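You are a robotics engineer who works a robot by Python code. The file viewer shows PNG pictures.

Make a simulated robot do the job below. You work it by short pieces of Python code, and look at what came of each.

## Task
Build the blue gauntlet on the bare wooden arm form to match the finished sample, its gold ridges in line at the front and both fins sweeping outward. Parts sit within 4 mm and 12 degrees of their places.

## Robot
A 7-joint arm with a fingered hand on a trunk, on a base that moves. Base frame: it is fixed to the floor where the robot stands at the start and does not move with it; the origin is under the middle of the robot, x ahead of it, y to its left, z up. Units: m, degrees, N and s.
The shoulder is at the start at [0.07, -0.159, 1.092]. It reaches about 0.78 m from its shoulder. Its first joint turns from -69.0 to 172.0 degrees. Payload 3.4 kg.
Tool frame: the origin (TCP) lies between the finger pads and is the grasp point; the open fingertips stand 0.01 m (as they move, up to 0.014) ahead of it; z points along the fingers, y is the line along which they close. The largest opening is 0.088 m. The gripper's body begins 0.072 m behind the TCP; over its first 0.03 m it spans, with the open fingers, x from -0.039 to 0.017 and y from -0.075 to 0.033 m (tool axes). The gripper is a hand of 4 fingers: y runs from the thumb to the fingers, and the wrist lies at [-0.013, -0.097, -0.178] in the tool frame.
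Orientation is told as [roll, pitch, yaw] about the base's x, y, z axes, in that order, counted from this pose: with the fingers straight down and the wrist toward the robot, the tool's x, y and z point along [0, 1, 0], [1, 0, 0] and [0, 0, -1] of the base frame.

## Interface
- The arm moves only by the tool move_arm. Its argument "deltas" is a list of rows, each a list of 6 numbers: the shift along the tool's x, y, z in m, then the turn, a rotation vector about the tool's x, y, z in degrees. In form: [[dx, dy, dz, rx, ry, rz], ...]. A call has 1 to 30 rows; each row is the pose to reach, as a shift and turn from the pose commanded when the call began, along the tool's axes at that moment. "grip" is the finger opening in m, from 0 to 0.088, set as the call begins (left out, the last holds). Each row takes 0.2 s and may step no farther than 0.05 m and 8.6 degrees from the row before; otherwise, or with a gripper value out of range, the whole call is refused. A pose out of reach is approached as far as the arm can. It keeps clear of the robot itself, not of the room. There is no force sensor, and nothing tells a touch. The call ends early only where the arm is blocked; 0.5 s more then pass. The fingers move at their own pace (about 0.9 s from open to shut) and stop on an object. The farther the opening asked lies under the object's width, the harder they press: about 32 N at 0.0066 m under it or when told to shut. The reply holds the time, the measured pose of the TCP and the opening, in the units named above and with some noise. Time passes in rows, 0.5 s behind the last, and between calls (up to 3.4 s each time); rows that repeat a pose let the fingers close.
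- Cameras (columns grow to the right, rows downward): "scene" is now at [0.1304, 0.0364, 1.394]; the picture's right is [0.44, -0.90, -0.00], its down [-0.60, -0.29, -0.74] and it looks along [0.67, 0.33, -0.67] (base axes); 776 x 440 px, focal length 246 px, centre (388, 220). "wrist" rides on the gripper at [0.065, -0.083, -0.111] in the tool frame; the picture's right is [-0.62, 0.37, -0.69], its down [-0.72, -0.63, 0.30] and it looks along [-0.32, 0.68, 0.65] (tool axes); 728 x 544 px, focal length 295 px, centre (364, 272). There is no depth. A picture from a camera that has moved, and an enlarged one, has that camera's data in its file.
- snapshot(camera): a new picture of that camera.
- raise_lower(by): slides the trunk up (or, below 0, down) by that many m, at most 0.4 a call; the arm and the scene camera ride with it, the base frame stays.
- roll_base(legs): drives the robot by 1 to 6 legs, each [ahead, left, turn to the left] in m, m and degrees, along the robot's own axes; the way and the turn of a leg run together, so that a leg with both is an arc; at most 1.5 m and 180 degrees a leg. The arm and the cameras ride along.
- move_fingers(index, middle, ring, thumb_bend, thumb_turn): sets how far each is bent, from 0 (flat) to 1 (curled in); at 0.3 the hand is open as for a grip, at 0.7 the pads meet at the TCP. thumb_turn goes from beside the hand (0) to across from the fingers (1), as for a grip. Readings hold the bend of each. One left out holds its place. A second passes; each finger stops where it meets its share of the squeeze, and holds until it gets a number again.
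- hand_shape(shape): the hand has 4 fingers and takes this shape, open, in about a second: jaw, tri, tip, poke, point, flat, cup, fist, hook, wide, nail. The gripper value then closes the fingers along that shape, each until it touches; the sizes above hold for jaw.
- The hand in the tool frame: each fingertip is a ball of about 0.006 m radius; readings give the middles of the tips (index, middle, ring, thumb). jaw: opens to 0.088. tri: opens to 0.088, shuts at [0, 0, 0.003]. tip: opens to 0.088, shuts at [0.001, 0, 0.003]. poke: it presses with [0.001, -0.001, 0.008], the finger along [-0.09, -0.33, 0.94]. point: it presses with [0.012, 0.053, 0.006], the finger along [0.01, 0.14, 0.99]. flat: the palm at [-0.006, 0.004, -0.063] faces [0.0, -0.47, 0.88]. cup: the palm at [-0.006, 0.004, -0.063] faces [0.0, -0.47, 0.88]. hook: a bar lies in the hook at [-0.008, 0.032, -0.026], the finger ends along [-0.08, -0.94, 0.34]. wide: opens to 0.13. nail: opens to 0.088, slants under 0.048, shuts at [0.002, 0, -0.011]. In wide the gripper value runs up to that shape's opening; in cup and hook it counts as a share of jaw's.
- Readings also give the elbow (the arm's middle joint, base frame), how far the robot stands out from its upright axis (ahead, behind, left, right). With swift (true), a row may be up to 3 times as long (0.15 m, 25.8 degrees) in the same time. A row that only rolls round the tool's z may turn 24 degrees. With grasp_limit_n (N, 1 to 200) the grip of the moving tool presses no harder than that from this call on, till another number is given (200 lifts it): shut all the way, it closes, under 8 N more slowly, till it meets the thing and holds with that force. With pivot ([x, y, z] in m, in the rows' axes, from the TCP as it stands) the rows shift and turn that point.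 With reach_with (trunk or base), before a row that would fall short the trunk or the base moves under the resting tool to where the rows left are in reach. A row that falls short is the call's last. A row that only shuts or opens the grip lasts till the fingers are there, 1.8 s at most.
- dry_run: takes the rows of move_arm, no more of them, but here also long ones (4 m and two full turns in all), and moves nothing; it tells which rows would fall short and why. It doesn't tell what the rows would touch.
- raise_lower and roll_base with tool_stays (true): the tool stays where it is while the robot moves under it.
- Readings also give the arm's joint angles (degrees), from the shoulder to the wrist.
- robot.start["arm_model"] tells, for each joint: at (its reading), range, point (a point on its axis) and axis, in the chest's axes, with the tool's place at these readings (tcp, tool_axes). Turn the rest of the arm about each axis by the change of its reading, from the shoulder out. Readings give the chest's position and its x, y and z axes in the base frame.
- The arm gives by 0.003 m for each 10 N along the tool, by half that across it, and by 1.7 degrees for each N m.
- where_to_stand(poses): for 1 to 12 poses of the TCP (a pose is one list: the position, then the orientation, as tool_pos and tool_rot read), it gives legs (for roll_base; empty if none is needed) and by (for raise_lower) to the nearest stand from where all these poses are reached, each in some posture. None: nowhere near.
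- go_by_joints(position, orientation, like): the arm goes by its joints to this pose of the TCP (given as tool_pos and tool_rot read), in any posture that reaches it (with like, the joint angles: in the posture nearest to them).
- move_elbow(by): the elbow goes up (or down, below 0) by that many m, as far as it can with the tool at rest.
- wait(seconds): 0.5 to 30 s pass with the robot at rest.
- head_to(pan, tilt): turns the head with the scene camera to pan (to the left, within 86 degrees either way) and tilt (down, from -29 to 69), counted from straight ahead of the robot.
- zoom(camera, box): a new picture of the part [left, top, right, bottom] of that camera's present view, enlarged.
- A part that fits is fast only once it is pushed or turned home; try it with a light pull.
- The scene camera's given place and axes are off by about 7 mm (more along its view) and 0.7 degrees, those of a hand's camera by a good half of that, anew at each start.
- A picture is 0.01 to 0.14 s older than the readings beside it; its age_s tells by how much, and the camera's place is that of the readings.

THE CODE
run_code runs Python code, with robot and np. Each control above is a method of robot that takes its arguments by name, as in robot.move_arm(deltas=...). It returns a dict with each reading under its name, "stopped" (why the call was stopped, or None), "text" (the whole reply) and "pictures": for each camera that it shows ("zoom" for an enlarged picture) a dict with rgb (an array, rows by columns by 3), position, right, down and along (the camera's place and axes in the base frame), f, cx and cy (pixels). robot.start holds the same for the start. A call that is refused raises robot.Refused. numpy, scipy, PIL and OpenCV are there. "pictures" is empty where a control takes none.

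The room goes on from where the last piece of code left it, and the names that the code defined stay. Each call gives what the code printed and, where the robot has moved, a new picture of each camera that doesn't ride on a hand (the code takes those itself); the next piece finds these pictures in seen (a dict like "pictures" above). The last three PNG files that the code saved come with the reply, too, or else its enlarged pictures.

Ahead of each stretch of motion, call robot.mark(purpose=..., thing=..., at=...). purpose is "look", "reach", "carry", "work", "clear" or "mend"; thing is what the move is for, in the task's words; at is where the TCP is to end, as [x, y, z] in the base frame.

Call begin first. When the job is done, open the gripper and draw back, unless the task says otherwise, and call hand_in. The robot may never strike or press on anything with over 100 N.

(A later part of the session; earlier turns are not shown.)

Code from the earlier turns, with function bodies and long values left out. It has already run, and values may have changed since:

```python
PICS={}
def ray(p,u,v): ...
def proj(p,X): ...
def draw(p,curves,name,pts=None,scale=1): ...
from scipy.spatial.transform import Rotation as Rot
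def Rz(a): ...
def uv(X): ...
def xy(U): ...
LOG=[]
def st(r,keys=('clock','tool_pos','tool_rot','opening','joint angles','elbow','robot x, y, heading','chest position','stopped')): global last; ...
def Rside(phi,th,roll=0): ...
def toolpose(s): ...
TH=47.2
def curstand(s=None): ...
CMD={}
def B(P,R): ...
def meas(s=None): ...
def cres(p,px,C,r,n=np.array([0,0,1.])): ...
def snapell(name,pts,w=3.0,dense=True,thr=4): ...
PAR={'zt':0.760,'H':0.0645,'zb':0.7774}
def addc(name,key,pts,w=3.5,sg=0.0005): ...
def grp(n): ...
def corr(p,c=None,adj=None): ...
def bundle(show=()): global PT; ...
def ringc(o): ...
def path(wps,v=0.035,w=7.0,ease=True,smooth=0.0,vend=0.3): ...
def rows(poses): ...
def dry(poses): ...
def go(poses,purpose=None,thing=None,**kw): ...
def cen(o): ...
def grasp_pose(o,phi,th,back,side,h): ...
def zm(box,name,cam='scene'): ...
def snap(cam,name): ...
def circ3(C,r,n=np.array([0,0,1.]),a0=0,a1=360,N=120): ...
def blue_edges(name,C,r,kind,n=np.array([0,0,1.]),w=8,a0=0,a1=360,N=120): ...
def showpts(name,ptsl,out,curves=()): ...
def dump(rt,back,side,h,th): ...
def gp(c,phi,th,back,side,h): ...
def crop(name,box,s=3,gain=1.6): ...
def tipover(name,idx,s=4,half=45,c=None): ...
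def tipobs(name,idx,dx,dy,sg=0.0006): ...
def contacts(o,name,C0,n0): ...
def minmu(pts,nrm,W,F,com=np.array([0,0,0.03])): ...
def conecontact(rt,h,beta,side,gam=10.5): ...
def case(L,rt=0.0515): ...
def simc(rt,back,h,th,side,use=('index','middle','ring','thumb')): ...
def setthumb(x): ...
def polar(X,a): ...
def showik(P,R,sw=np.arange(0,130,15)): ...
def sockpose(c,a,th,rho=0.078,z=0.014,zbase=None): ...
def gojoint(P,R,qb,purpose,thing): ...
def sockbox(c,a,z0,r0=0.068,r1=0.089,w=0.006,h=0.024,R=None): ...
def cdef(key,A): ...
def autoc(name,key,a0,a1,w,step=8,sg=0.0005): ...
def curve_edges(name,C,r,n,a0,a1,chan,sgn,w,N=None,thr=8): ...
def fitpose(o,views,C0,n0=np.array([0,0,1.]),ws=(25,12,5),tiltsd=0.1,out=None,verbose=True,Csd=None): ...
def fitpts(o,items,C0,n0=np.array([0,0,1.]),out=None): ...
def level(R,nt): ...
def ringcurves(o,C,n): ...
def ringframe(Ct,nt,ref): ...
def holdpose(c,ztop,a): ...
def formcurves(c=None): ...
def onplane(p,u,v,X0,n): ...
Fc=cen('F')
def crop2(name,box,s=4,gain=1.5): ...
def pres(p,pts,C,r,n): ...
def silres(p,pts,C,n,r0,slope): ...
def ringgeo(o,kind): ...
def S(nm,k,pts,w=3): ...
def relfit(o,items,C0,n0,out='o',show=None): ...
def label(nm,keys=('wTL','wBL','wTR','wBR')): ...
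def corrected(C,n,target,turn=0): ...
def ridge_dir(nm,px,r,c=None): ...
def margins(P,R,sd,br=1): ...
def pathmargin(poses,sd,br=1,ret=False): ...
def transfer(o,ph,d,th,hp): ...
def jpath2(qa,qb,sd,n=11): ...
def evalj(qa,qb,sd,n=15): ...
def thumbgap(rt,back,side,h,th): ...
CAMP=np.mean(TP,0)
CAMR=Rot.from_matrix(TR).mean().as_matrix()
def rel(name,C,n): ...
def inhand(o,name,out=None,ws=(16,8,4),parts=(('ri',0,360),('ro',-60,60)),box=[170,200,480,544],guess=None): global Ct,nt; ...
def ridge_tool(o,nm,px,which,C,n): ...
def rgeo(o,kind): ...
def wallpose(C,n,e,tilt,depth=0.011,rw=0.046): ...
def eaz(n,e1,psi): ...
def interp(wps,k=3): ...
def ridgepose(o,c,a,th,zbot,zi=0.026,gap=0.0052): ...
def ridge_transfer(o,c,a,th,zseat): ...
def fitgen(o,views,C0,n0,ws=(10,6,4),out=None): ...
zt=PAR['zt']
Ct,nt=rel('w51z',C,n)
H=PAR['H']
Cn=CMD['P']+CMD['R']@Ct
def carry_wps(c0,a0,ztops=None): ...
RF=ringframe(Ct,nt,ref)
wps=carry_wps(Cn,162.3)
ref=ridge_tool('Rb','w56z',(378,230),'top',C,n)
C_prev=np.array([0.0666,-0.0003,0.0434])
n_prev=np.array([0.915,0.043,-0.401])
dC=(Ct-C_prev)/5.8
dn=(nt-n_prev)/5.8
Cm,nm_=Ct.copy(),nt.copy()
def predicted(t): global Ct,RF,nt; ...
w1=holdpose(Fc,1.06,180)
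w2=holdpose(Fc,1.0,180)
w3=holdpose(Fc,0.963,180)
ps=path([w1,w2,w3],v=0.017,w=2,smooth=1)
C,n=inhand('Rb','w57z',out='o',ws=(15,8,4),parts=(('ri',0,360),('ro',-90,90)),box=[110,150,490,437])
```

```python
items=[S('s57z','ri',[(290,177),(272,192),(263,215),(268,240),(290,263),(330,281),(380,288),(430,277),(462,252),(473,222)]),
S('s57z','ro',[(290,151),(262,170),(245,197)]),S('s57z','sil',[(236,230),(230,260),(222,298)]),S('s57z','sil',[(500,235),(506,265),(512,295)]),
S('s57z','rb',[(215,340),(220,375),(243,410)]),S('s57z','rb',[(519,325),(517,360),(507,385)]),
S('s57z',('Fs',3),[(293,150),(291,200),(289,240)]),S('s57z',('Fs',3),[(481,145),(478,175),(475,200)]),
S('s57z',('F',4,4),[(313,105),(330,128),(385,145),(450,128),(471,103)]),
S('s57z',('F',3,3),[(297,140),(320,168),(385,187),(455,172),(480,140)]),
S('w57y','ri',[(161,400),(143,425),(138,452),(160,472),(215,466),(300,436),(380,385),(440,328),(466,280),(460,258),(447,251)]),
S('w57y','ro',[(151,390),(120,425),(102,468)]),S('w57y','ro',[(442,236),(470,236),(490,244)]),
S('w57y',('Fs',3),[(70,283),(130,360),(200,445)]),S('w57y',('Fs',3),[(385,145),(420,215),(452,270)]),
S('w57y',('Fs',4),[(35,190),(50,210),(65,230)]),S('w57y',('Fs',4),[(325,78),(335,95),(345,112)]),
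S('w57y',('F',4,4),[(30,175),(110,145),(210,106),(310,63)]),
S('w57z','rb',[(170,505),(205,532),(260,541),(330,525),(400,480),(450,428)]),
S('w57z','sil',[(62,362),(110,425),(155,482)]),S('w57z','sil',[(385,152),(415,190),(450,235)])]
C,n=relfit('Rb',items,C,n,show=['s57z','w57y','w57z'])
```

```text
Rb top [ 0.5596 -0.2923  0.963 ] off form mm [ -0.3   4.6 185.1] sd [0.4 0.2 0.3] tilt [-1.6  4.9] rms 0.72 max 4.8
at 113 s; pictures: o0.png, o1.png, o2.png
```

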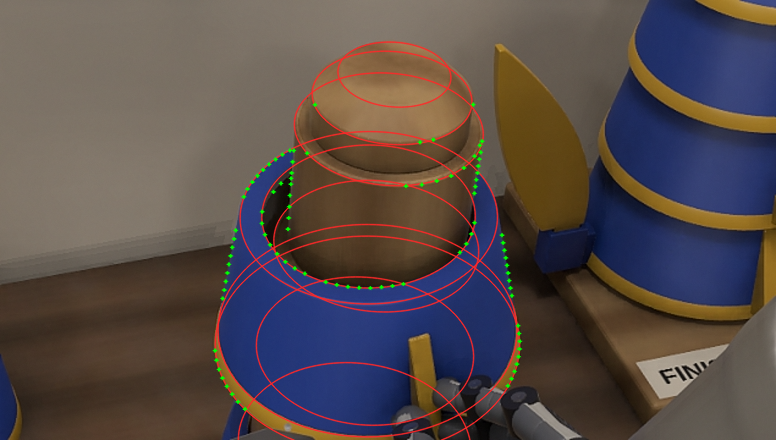

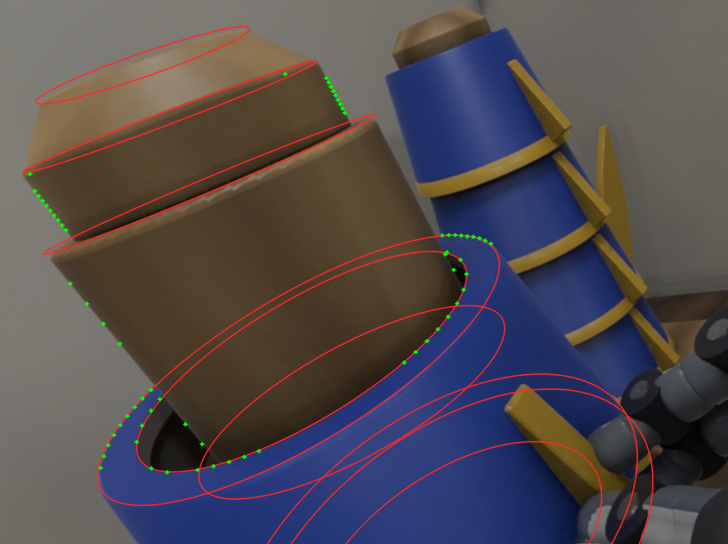

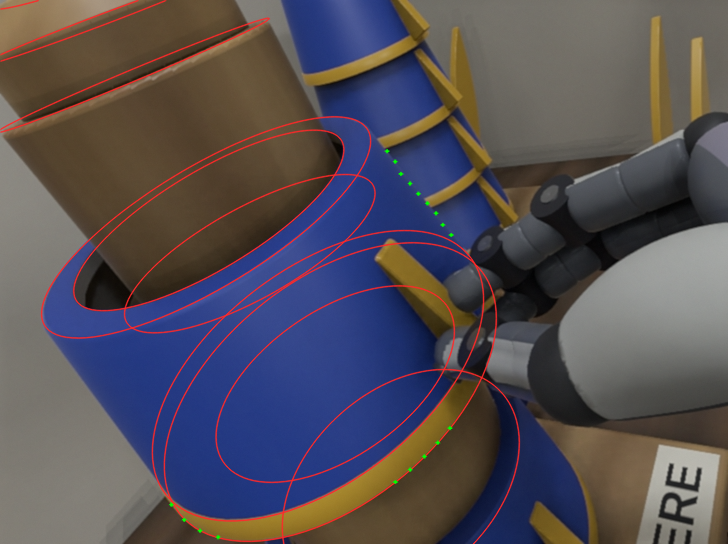

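```python
Xr=ridge_tool('Rb','w57z',(383,250),'top',C,n); Cx,nx=rel('w57z',C,n); e=CMD['R']@(Xr-Cx); print('ridge az',np.degrees(np.arctan2(e[1],e[0])))
Xb=xy(np.array([0,0,0.]))
print(ridge_dir('w57x',(552,234),PAR['R0ro']+0.0042), ridge_dir('w57x',(660,333),PAR['R0ro']+0.0247))
P1,R1=corrected(C,n,[Fc[0],Fc[1],0.9555])
print(P1-CMD['P'])
ps=path([(P1+[0,0,0.003],R1),(P1,R1)],v=0.006,w=2.0); print(len(ps))
go(ps,'carry','second blue ring')
print(last['fingertips'],last['bend'])
C,n=inhand('Rb','w58z',out='o',ws=(10,6,4),parts=(('ri',60,300),('ro',-90,-55),('ro',60,100)),box=[110,150,490,437])
zm([370,160,460,220],'s58z')
```

```text
ridge point depth below top 0.0162
ridge az -178.0082508595628
(np.float64(178.9), np.float64(0.0545)) (np.float64(178.8), np.float64(0.0179))
[-0.00092332 -0.00097697 -0.00595564]
6
clock: 114.3; opening: 0.0001; joint angles: [126.9, 28.3, 17.9, 121.4, 29.9, 80.9, 46.5]; stopped: None
at [ 0.4921 -0.2992  0.9132] err mm [-0.2  0.3 -0.4] deg [ 0.32 -0.02 -0.16] elbow [ 0.22 -0.34  1.22]
[[0.0074, 0.0056, 0.0032], [-0.0072, 0.0056, 0.0021], [-0.0211, -0.0038, -0.0551], [0.0005, -0.0078, 0.0031]] [0.7, 0.7, 1.0, 0.7, 1.0]
Rb top [ 0.5592 -0.3033  0.9549] tilt(u,v) deg [ 0.9 -3.7] med res 0.06 n 58
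in tool [0.0638 0.0032 0.0473] [ 0.936  0.042 -0.348] | i: h=-37.3 b=85 gap=1.5 | m: h=-50.6 b=85 gap=5.1 | r: h=-44.1 b=89 gap=63.7 | t: h=-44.3 b=83 gap=3.2
at 114 s; pictures: scene, w58z.png, o0.png, s58z.png
```

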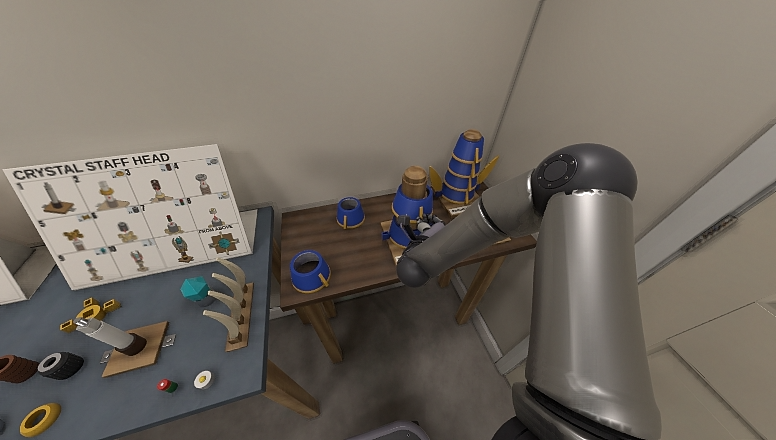

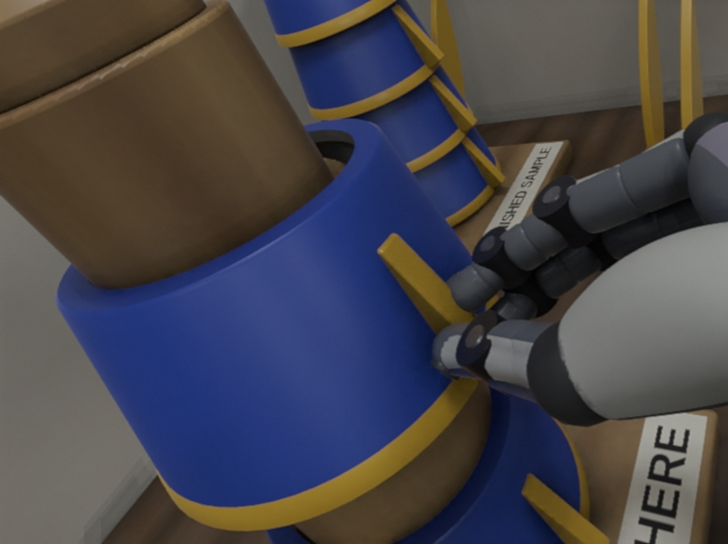

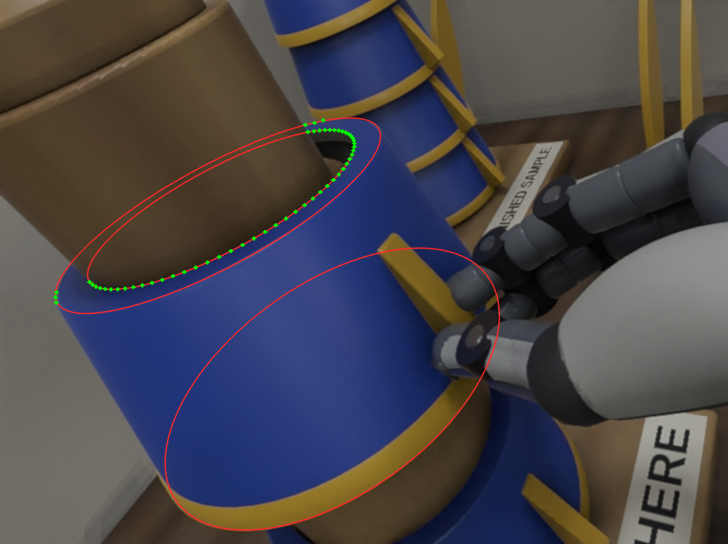

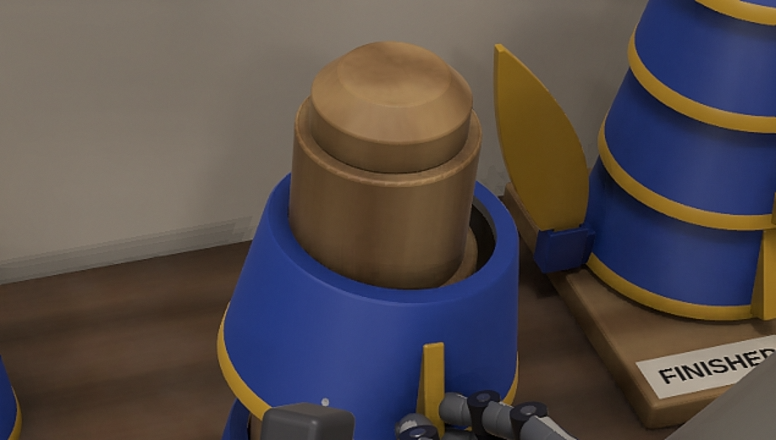

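```python
items=[S('s58z','ri',[(288,205),(292,232),(315,262),(360,284),(410,289),(460,281),(487,262),(495,238),(488,214),(475,198)]),
S('s58z','ro',[(289,174),(275,188),(267,205)]),S('s58z','ro',[(480,180),(500,198),(514,220)]),
S('s58z','sil',[(258,226),(243,265),(228,305)]),S('s58z','sil',[(519,255),(519,300),(518,345)]),
S('s58z','rb',[(219,335),(220,370),(240,405)]),
S('s58z',('Fs',3),[(293,140),(292,165),(291,195)]),S('s58z',('Fs',3),[(481,145),(475,195),(470,235)]),
S('s58z',('F',4,4),[(313,105),(330,128),(385,145),(450,128),(471,103)]),
S('s58z',('F',3,3),[(297,140),(320,168),(385,187),(455,172),(480,140)]),
S('w58z','ri',[(95,286),(125,288),(190,267),(260,232),(320,190),(348,162),(353,140),(335,130),(312,131)]),
S('w58z','ro',[(310,124),(345,119),(372,123)]),S('w58z','ro',[(70,268),(60,285),(57,298)]),
S('w58z',('Fs',3),[(10,185),(45,230),(80,272)]),S('w58z',('Fs',3),[(240,22),(280,92),(320,158)]),
S('w58z','rb',[(165,488),(200,520),(250,530),(330,511),(400,470),(450,422)]),
S('w58z','sil',[(70,325),(110,395),(152,462)]),S('w58z','sil',[(392,148),(425,195),(458,238)])]
C,n=relfit('Rb',items,C,n,show=['s58z','w58z'])
```

```text
Rb top [ 0.5591 -0.3022  0.9565] off form mm [ -0.8  -5.4 178.7] sd [0.5 0.3 0.5] tilt [ 1.1 -4. ] rms 0.56 max 2.5
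at 114 s; pictures: o0.png, o1.png
```

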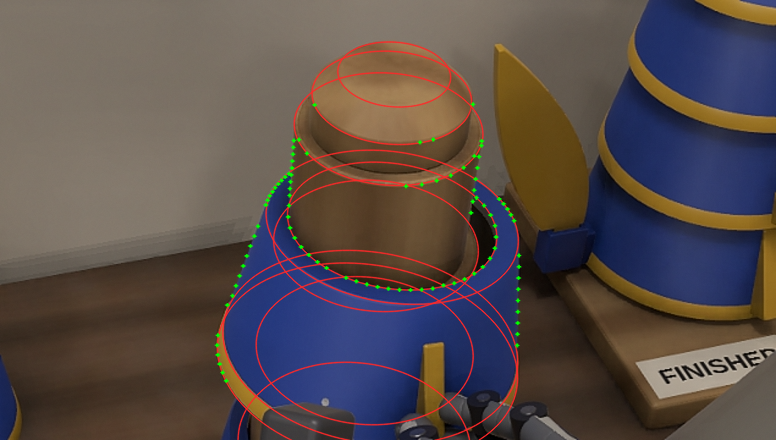

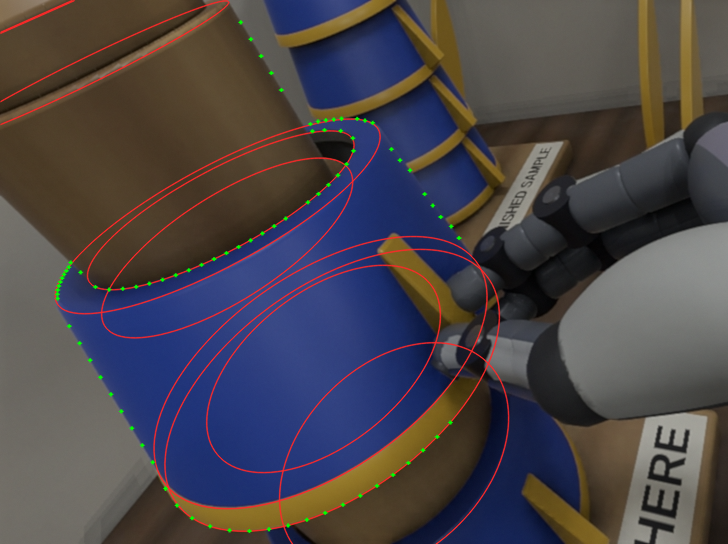

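```python
def corrected2(C,n,target,tilt=(0,0),turn=0):
    Cu=uv(C); nu=uv(n); nw=np.array([*np.tan(np.radians(tilt)),1]); nw/=np.linalg.norm(nw); Rr=Rz(turn)@Rot.from_rotvec(np.cross(nu,nw)).as_matrix()
    return np.array(target)+Rr@(CMD['P']-Cu),Rr@CMD['R']
P1,R1=corrected2(C,n,[Fc[0]-0.0003,Fc[1]+0.0004,0.9545],tilt=(0,-2.8))
print(P1-CMD['P'])
ps=path([(P1,R1)],v=0.0035,w=2.0); print(len(ps))
go(ps,'carry','second blue ring')
C,n=inhand('Rb','w59z',out='o',ws=(10,6,4),parts=(('ri',60,300),('ro',-90,-55),('ro',60,100)),box=[110,150,490,437])
zm([370,160,460,220],'s59z')
```

```text
[ 0.00129693  0.00492556 -0.00335002]
2
clock: 115.0; opening: 0.0001; joint angles: [124.9, 26.8, 18.5, 120.5, 29.7, 83.0, 47.5]; stopped: None
at [ 0.4936 -0.2949  0.9097] err mm [-0.  -0.3 -0.5] deg [ 0.31  0.06 -0.12] elbow [ 0.23 -0.33  1.21]
Rb top [ 0.56   -0.2976  0.9523] tilt(u,v) deg [-0.1 -2.7] med res 0.07 n 56
in tool [0.0638 0.0033 0.0475] [ 0.936  0.043 -0.349] | i: h=-37.2 b=85 gap=1.7 | m: h=-50.5 b=85 gap=5.3 | r: h=-44.0 b=89 gap=63.9 | t: h=-44.2 b=83 gap=3.4
at 115 s; pictures: scene, w59z.png, o0.png, s59z.png
```

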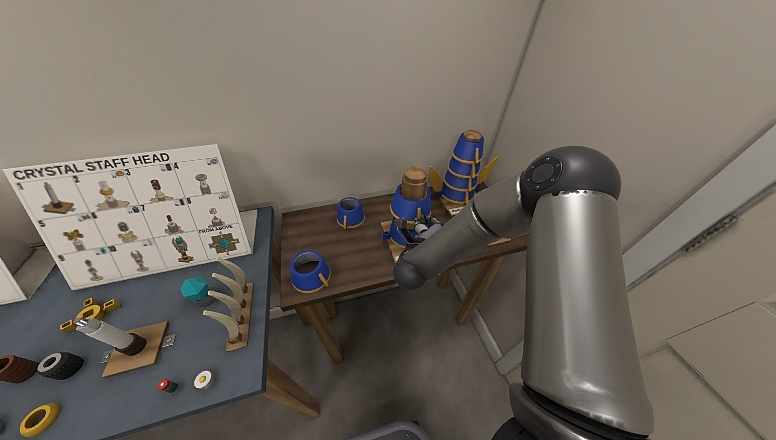

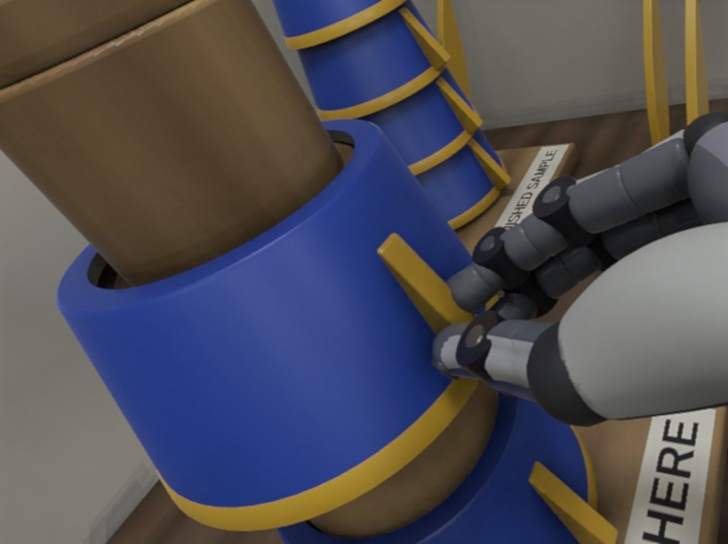

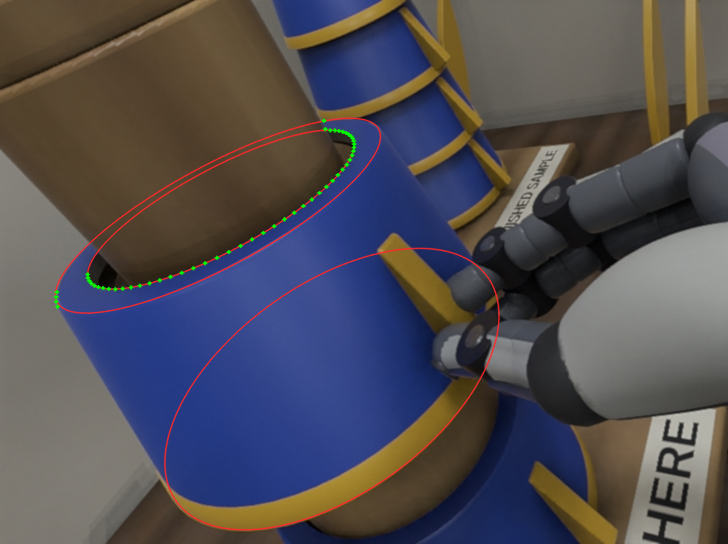

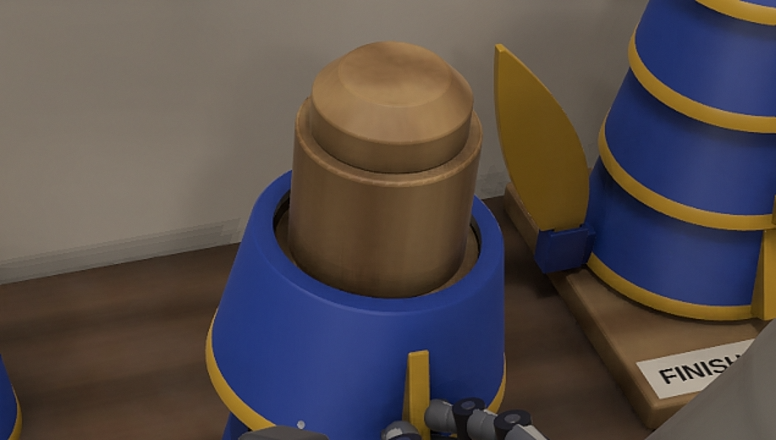

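```python
P1,R1=CMD['P'].copy(),CMD['R'].copy()
ps=path([(P1+[0,0,-0.015],R1)],v=0.0045); print(len(ps))
go(ps,'carry','second blue ring')
C,n=inhand('Rb','w60z',out='o',ws=(10,6,4),parts=(('ri',60,300),('ro',-90,-55),('ro',60,100)),box=[110,150,490,437])
zm([370,160,460,220],'s60z')
```

```text
6
clock: 116.4; opening: 0.0001; joint angles: [122.0, 26.2, 18.5, 119.1, 28.6, 83.6, 49.0]; stopped: None
at [ 0.4936 -0.2955  0.8951] err mm [ 0.  -0.9 -0.1] deg [ 0.31  0.06 -0.12] elbow [ 0.24 -0.33  1.19]
Rb top [ 0.5594 -0.2969  0.939 ] tilt(u,v) deg [-0.1 -2.4] med res 0.06 n 50
in tool [0.0637 0.0031 0.0472] [ 0.937  0.039 -0.348] | i: h=-38.6 b=85 gap=1.5 | m: h=-50.6 b=85 gap=5.0 | r: h=-44.1 b=88 gap=63.6 | t: h=-44.3 b=83 gap=3.1
at 116 s; pictures: scene, w60z.png, o0.png, s60z.png
```

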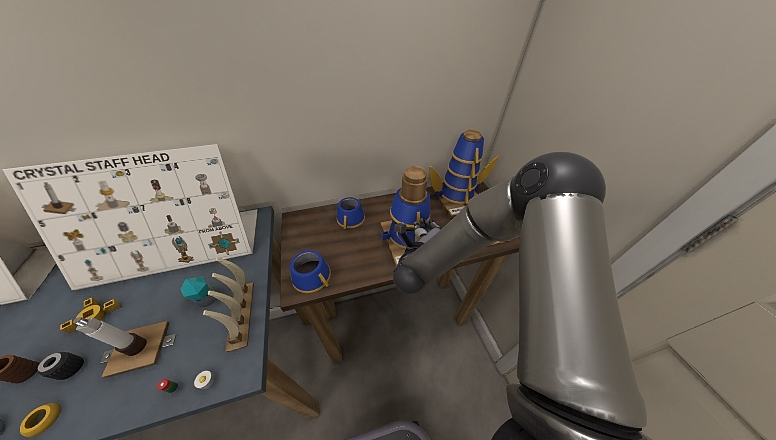

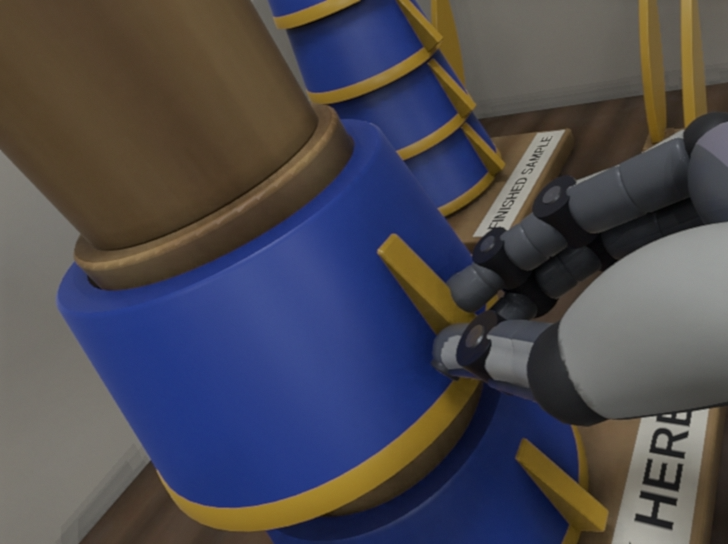

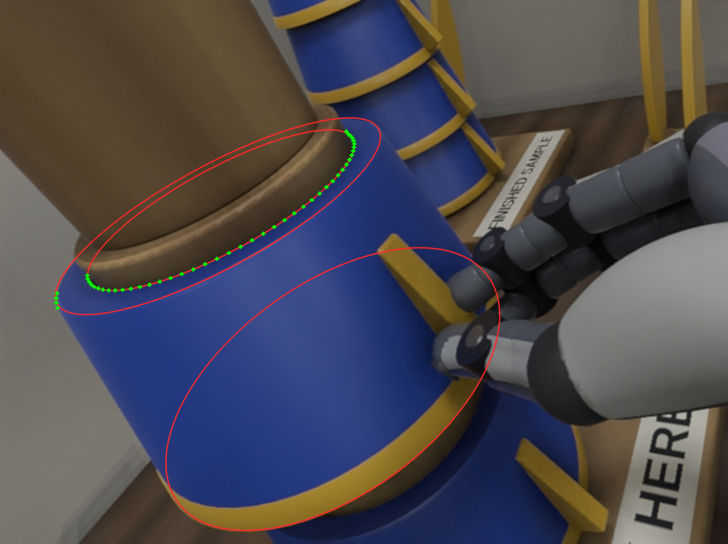

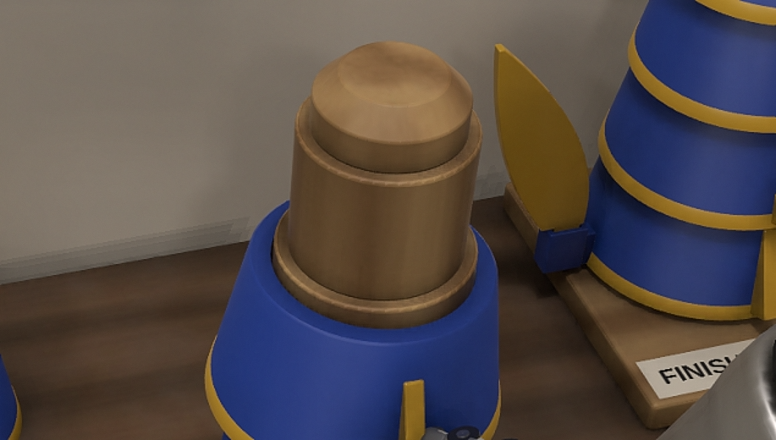

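```python
Xr=ridge_tool('Rb','w60z',(386.5,242),'top',C,n); Cx,nx=rel('w60z',C,n); e=Xr-Cx; e-=nx*(e@nx); e=CMD['R']@e; az=np.degrees(np.arctan2(e[1],e[0]))%360; print('ridge az',az)
print(ridge_dir('w60z',(521,447),PAR['R0ro']+0.0042), ridge_dir('w60z',(604,522),PAR['R0ro']+0.0247))
Cc=xy(np.array([Fc[0],Fc[1],0.9395]))
P2,R2=corrected2(Cc,n,[Fc[0],Fc[1],0.915],tilt=(0,-0.6),turn=179.3-az)
P3=P2+[0,0,0.899-0.915]
print(P2-CMD['P'])
ps=path([(P2,R2),(P3,R2)],v=0.008,w=1.2); print(len(ps))
go(ps,'carry','second blue ring')
C,n=inhand('Rb','w61z',out='o',ws=(10,6,4),parts=(('ri',60,300),('ro',-90,-55),('ro',60,100)),box=[110,150,490,437])
zm([360,170,460,250],'s61z')
```

```text
ridge point depth below top 0.0161
ridge az 178.81873011245455
(np.float64(180.5), np.float64(0.0522)) (np.float64(178.9), np.float64(0.0151))
[-9.25792542e-05 -1.95193327e-03 -2.44174975e-02]
8
clock: 118.2; opening: 0.0001; joint angles: [113.8, 23.8, 18.0, 114.3, 25.7, 85.9, 52.1]; stopped: None
at [ 0.4936 -0.2964  0.8548] err mm [0.1 0.2 0. ] deg [ 0.22 -0.09 -0.2 ] elbow [ 0.26 -0.32  1.17]
Rb top [ 0.5592 -0.2968  0.8994] tilt(u,v) deg [-0.7 -0.2] med res 0.06 n 51
in tool [0.0642 0.0029 0.0466] [ 0.933  0.036 -0.358] | i: h=-38.6 b=85 gap=1.5 | m: h=-50.6 b=85 gap=5.1 | r: h=-43.4 b=88 gap=63.8 | t: h=-44.3 b=83 gap=3.1
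at 118 s; pictures: scene, w61z.png, o0.png, s61z.png
```

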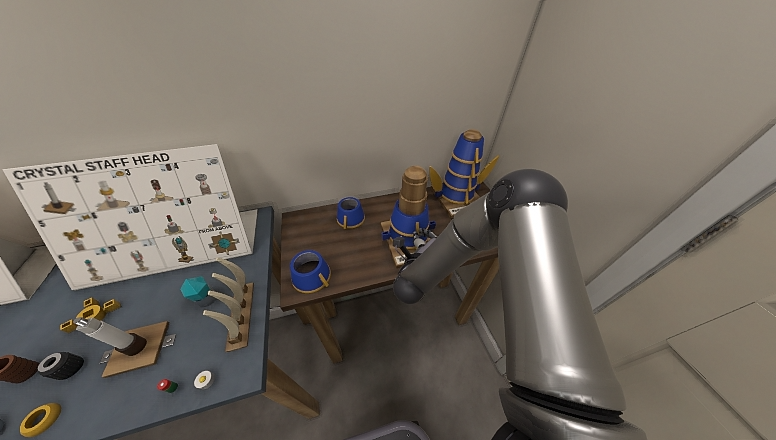

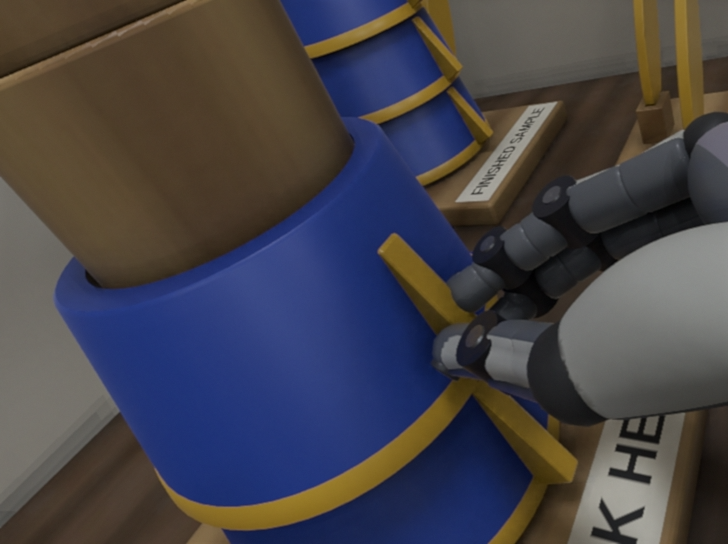

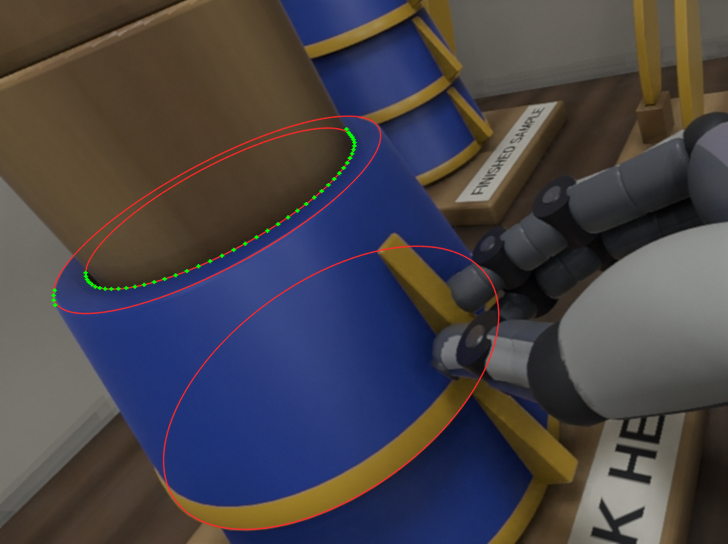

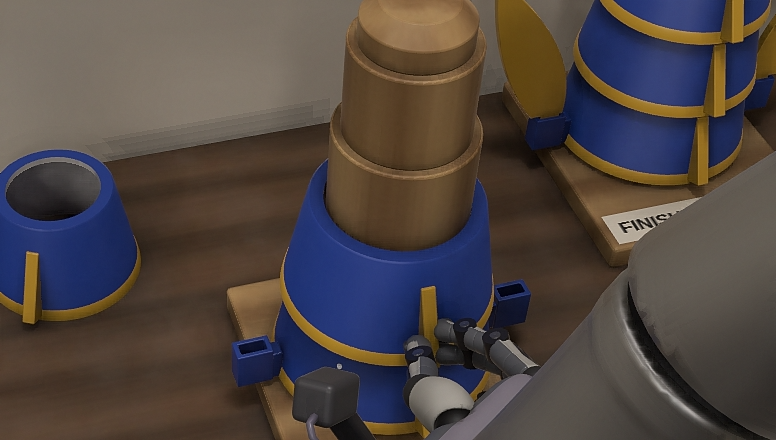

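```python
zm([265,240,355,300],'s62a'); zm([310,185,390,237],'s62b')
Ca,na=fitpose('Ra',[('s62a',[('ri',0,360),('ro',-90+TH,90+TH),('rb',110+TH,270+TH)])],xy([0.5026,0.0179,zt+H]),ws=(14,8,4),out='oa')
C3,n3=fitpose('R3',[('s62b',[('ri',0,360),('ro',-90+TH,90+TH),('rb',100+TH,260+TH)])],xy([0.69,-0.126,zt+H]),ws=(30,20,8,4),out='ob')
```

```text
Ra top [0.5026 0.0182 0.8243] tilt(u,v) deg [0.1 0. ] med res 0.2 n 158
R3 top [ 0.7016 -0.1326  0.8231] tilt(u,v) deg [-0.7 -0.1] med res 0.35 n 144
at 118 s; pictures: s62b.png, oa0.png, ob0.png
```

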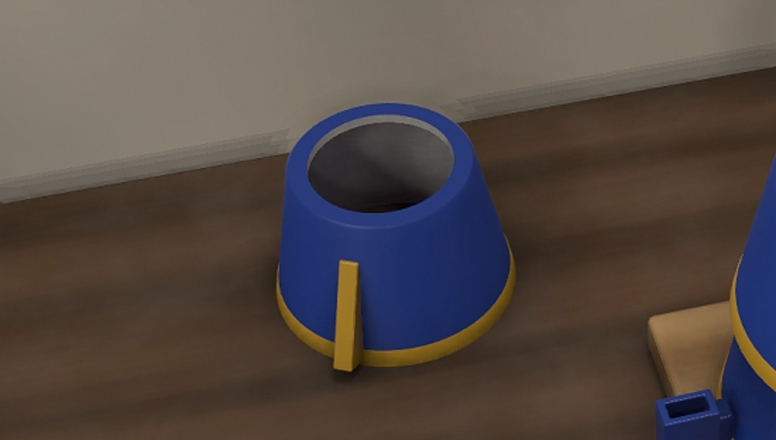

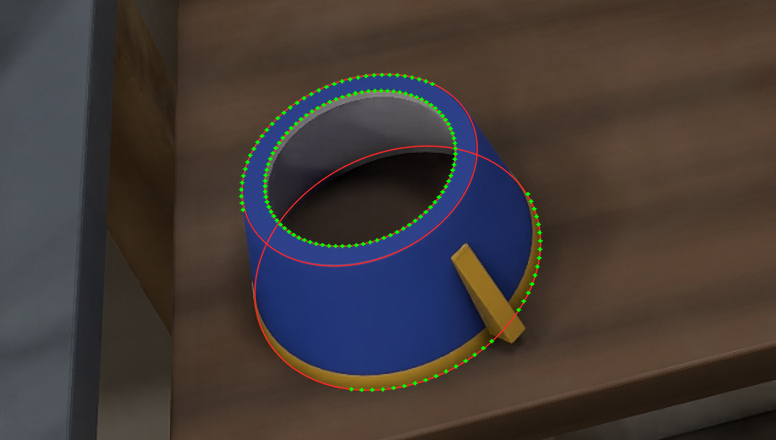

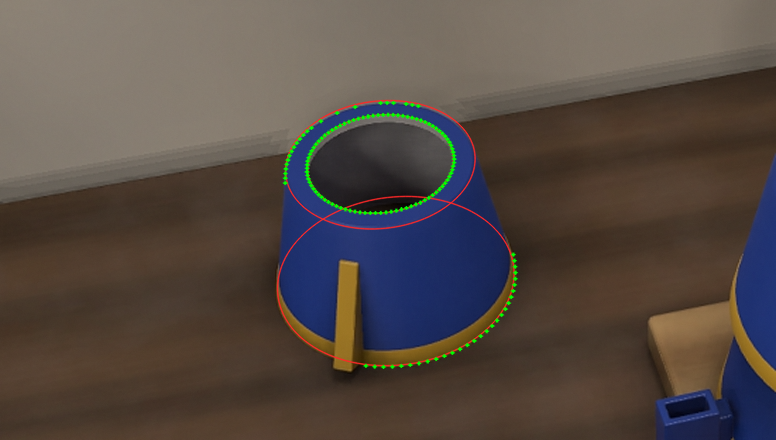

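```python
def ridge_az(o,nm,px,which,C,n):
    r=PAR[o+'ro']+(0.0042 if which=='top' else 0.0247); oo,d=ray(corr(nm),*px); e=oo-C; ep=e-n*(e@n); dp=d-n*(d@n); A=dp@dp; Bq=ep@dp; t=(-Bq-np.sqrt(Bq*Bq-A*(ep@ep-r*r)))/A; X=oo+t*d
    e=uv(X-C); return round(np.degrees(np.arctan2(e[1],e[0]))%360,1),round(-(X-C)@n,4)
print(ridge_az('Ra','s62a',(459,251),'top',Ca,na),ridge_az('Ra','s62a',(519,336),'bot',Ca,na))
print(ridge_az('R3','s62b',(349,262),'top',C3,n3),ridge_az('R3','s62b',(343,370),'bot',C3,n3))
cRa=uv(Ca)[:2]; aRa=221
Pg,Rg=ridgepose('Ra',cRa,aRa,26,zt); print(Pg)
P0,R0_=CMD['P'].copy(),CMD['R'].copy()
pre=(Pg+Rz(aRa)@[0.035,0,0.025],Rg)
wps=[(P0+[-0.04,0,0.005],R0_),(np.array([0.415,-0.19,0.85]),Rside(18,25)),pre]
ps=path(wps,v=0.04,w=7,smooth=1); dry(ps)
m,seq=pathmargin(ps+[(Pg,Rg)],curstand(),ret=True); print(m)
for s,q in seq: print(s,np.round(q))
```

```text
(np.float64(219.3), np.float64(0.0159)) (np.float64(219.2), np.float64(0.0558))
(np.float64(150.6), np.float64(0.0152)) (np.float64(150.5), np.float64(0.0556))
[ 0.45756465 -0.02094359  0.78071565]
10 rows: every row is in reach
fingertips at the last pose, as now bent (base frame): [[0.331, 0.292, 0.81], [0.331, 0.286, 0.798], [0.319, 0.228, 0.811], [0.317, 0.289, 0.804]]
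11.129221775357394
0.0 [119.  -2.   1. 118.  38.  75.  76.]
-7.5 [120.  -8.  -3. 125.  38.  75.  84.]
-7.5 [121. -11.  -1. 130.  35.  78.  86.]
0.0 [121.  -9.   5. 133.  34.  82.  81.]
7.5 [120.  -7.  11. 133.  32.  84.  76.]
7.5 [119. -12.  13. 131.  30.  84.  75.]
15.0 [116.  -9.  17. 128.  26.  86.  68.]
22.5 [111.  -6.  21. 124.  20.  87.  61.]
22.5 [110.  -8.  21. 121.  19.  85.  60.]
22.5 [109.  -9.  21. 119.  18.  83.  59.]
30.0 [102.  -7.  25. 108.  16.  80.  52.]
at 118 s; pictures: scene
```

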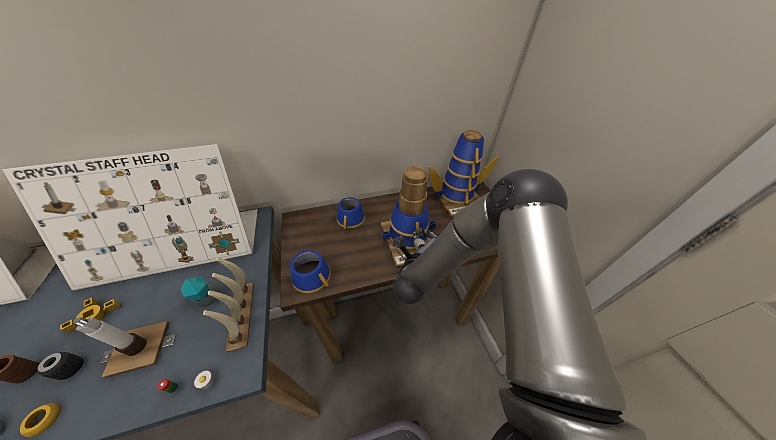

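```python
for L in LOG:
    if L.get('clock') in (35.8,38.0):
        P,R=meas(L); print(L['clock'],P.round(4),R.round(2)[2], 'theta',np.degrees(np.arcsin(-R[2,2])).round(1))
snap('wrist','w62'); zm([330,200,520,342],'w62z',cam='wrist')
```

```text
35.8 [0.6055 0.0689 0.7804] [-0.38  0.   -0.93] theta 67.8
38.0 [0.6055 0.0687 0.7803] [-0.37  0.   -0.93] theta 68.0
at 118 s; pictures: w62.png, w62z.png
```

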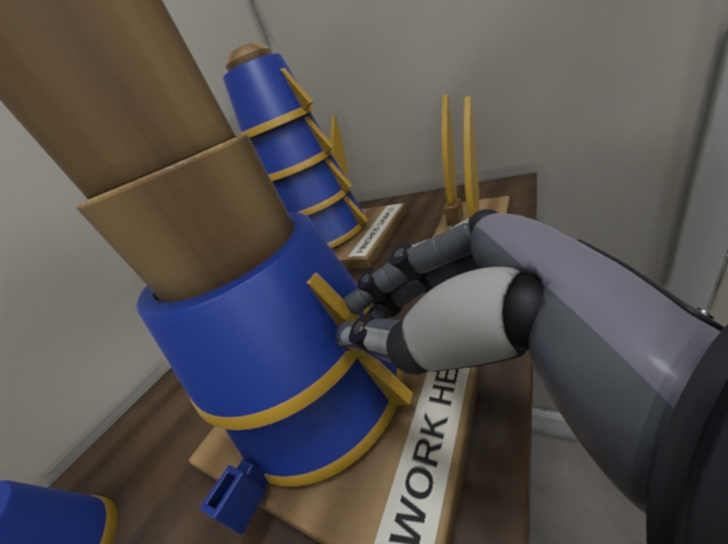

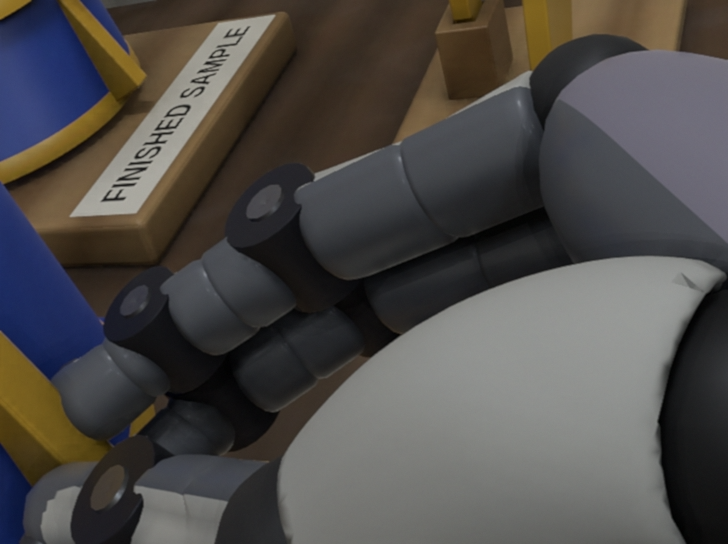

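```python
p=corr('w62z'); Pm,Rm=toolpose(last)
raw=PICS['w62z']; Rc=np.stack([raw['right'],raw['down'],raw['along']],1)
def tool2base(X): return raw['position']+Rc@CAMR.T@(np.array(X)-CAMP)
pts=[tool2base([-0.025,y,z]) for y in (0.03,0.015,0.0) for z in (-0.01,-0.02,-0.03,-0.04)]
print(proj(p,np.array(pts)).round())
draw(p,[],'o0',pts=np.array(pts+[tool2base(t) for t in last['fingertips']]))
```

```text
[[345. 406.]
 [402. 390.]
 [465. 373.]
 [532. 355.]
 [319. 483.]
 [379. 470.]
 [445. 455.]
 [517. 439.]
 [289. 571.]
 [352. 560.]
 [422. 549.]
 [498. 536.]]
at 118 s; pictures: o0.png
```

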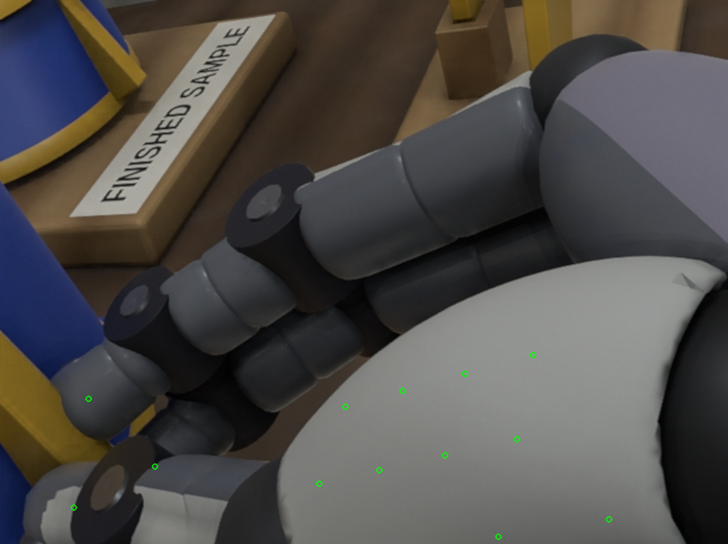

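```python
def px2tool(nm,px,x):
    raw=PICS[nm]; Rc=np.stack([raw['right'],raw['down'],raw['along']],1); o,d=ray(corr(nm),*px); o=CAMP+CAMR@Rc.T@(o-raw['position']); d=CAMR@Rc.T@d; return o+d*(x-o[0])/d[0]
pip=px2tool('w62z',(263,202),0.016); dip=px2tool('w62z',(134,299),0.014); mcp=px2tool('w62z',(590,100),0.013); tip=np.array(last['fingertips'][0])
print(mcp.round(4),pip.round(4),dip.round(4),tip,[np.linalg.norm((a-b)[1:]).round(4) for a,b in((mcp,pip),(pip,dip),(dip,tip))])
print([L['fingertips'][2] for L in LOG[-40::8] if 'fingertips' in L])
```

```text
[ 0.013   0.0162 -0.0686] [ 0.016   0.0188 -0.0296] [ 0.014   0.0123 -0.0093] [0.0061 0.0062 0.0033] [np.float64(0.0391), np.float64(0.0213), np.float64(0.014)]
[[-0.0206, -0.0056, -0.0456], [-0.0203, -0.0044, -0.0548], [-0.0254, 0.0431, 0.0005], [-0.0212, -0.0054, -0.0468], [-0.0211, -0.0038, -0.0551]]
at 118 s; pictures: none, as the robot has not moved
```

```python
aRa=219.3
Pg,Rg=ridgepose('Ra',cRa,aRa,26,zt,gap=0.0056)
pre=(Pg+Rz(aRa)@[0.03,0,0.018],Rg)
wps=[(P0+[-0.04,0,0.005],R0_),(np.array([0.42,-0.19,0.848]),Rside(18,25)),pre]
ps=path(wps,v=0.04,w=7,smooth=1)
# first: let go and draw back
k=3
go([(P0,R0_)]*2+path(wps[:1],v=0.02,ease=True),'clear','second blue ring',grip=0.034)
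zm([130,120,490,420],'w63z',cam='wrist')
```

```text
clock: 120.9; opening: 0.0333; joint angles: [115.7, 25.4, 16.1, 123.2, 24.3, 91.8, 55.2]; stopped: None
at [ 0.4547 -0.296   0.86  ] err mm [1.2 0.6 0.2] deg [ 0.12 -0.09 -0.1 ] elbow [ 0.25 -0.32  1.18]
at 121 s; pictures: scene, w63z.png
```

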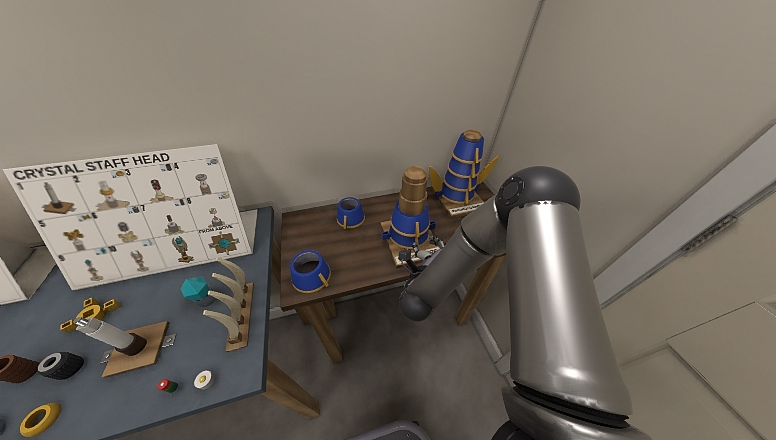

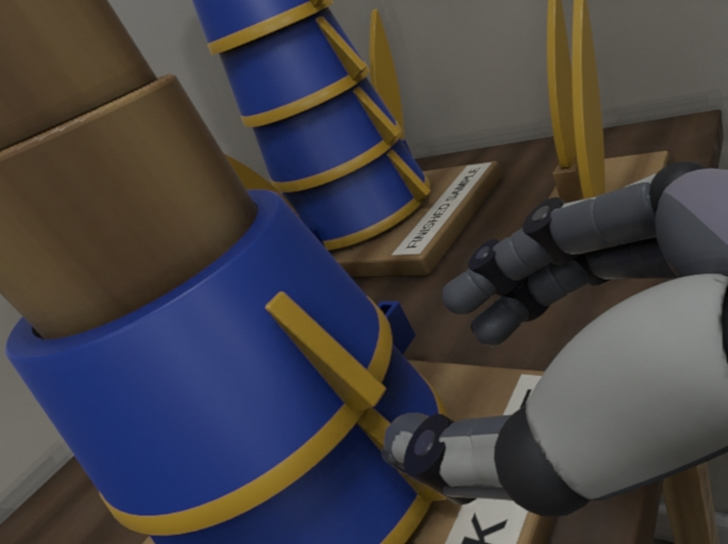

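```python
C,n=fitpose('Rb',[('w63z',[('ri',TH+80,TH+280),('ro',TH+60,TH+100),('rb',TH+100,TH+170)])],xy([Fc[0],Fc[1],0.899]),ws=(10,6,4),out='o')
print(ridge_az('Rb','w63z',(273,300),'top',C,n),ridge_az('Rb','w63z',(380,398),'bot',C,n))
ps=path(wps[1:],v=0.04,w=7,smooth=1); dry(ps)
go(ps,'reach','third blue ring')
zm([120,190,450,440],'w64z',cam='wrist')
C,n=fitpose('Ra',[('w64z',[('ri',0,360),('ro',TH+39-100,TH+39+100)])],xy([*cRa,zt+H]),ws=(10,6,4),out='oa')
Ct,nt=rel('w64z',C,n); print('by commanded pose',CMD['P']+CMD['R']@Ct, CMD['R']@nt)
```

```text
Rb top [ 0.5584 -0.2967  0.8981] tilt(u,v) deg [0.3 0.3] med res 0.14 n 46
(np.float64(178.0), np.float64(0.0163)) (np.float64(178.2), np.float64(0.0565))
9 rows: every row is in reach
fingertips at the last pose, as now bent (base frame): [[0.345, 0.297, 0.803], [0.346, 0.29, 0.791], [0.314, 0.24, 0.8], [0.299, 0.296, 0.797]]
clock: 123.8; opening: 0.0333; joint angles: [102.7, 0.8, 28.9, 117.0, 14.0, 86.9, 47.7]; stopped: None
at [ 0.4331 -0.0386  0.8002] err mm [0.2 0.2 1.5] deg [ 0.27 -0.17 -0.1 ] elbow [ 0.29 -0.2   1.12]
Ra top [0.5023 0.0173 0.8243] tilt(u,v) deg [-0.   0.1] med res 0.17 n 124
by commanded pose [0.5019192  0.01802215 0.8230697 ] [7.96586532e-04 7.30874358e-03 9.99963943e-01]
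at 124 s; pictures: scene, o0.png, w64z.png, oa0.png
```

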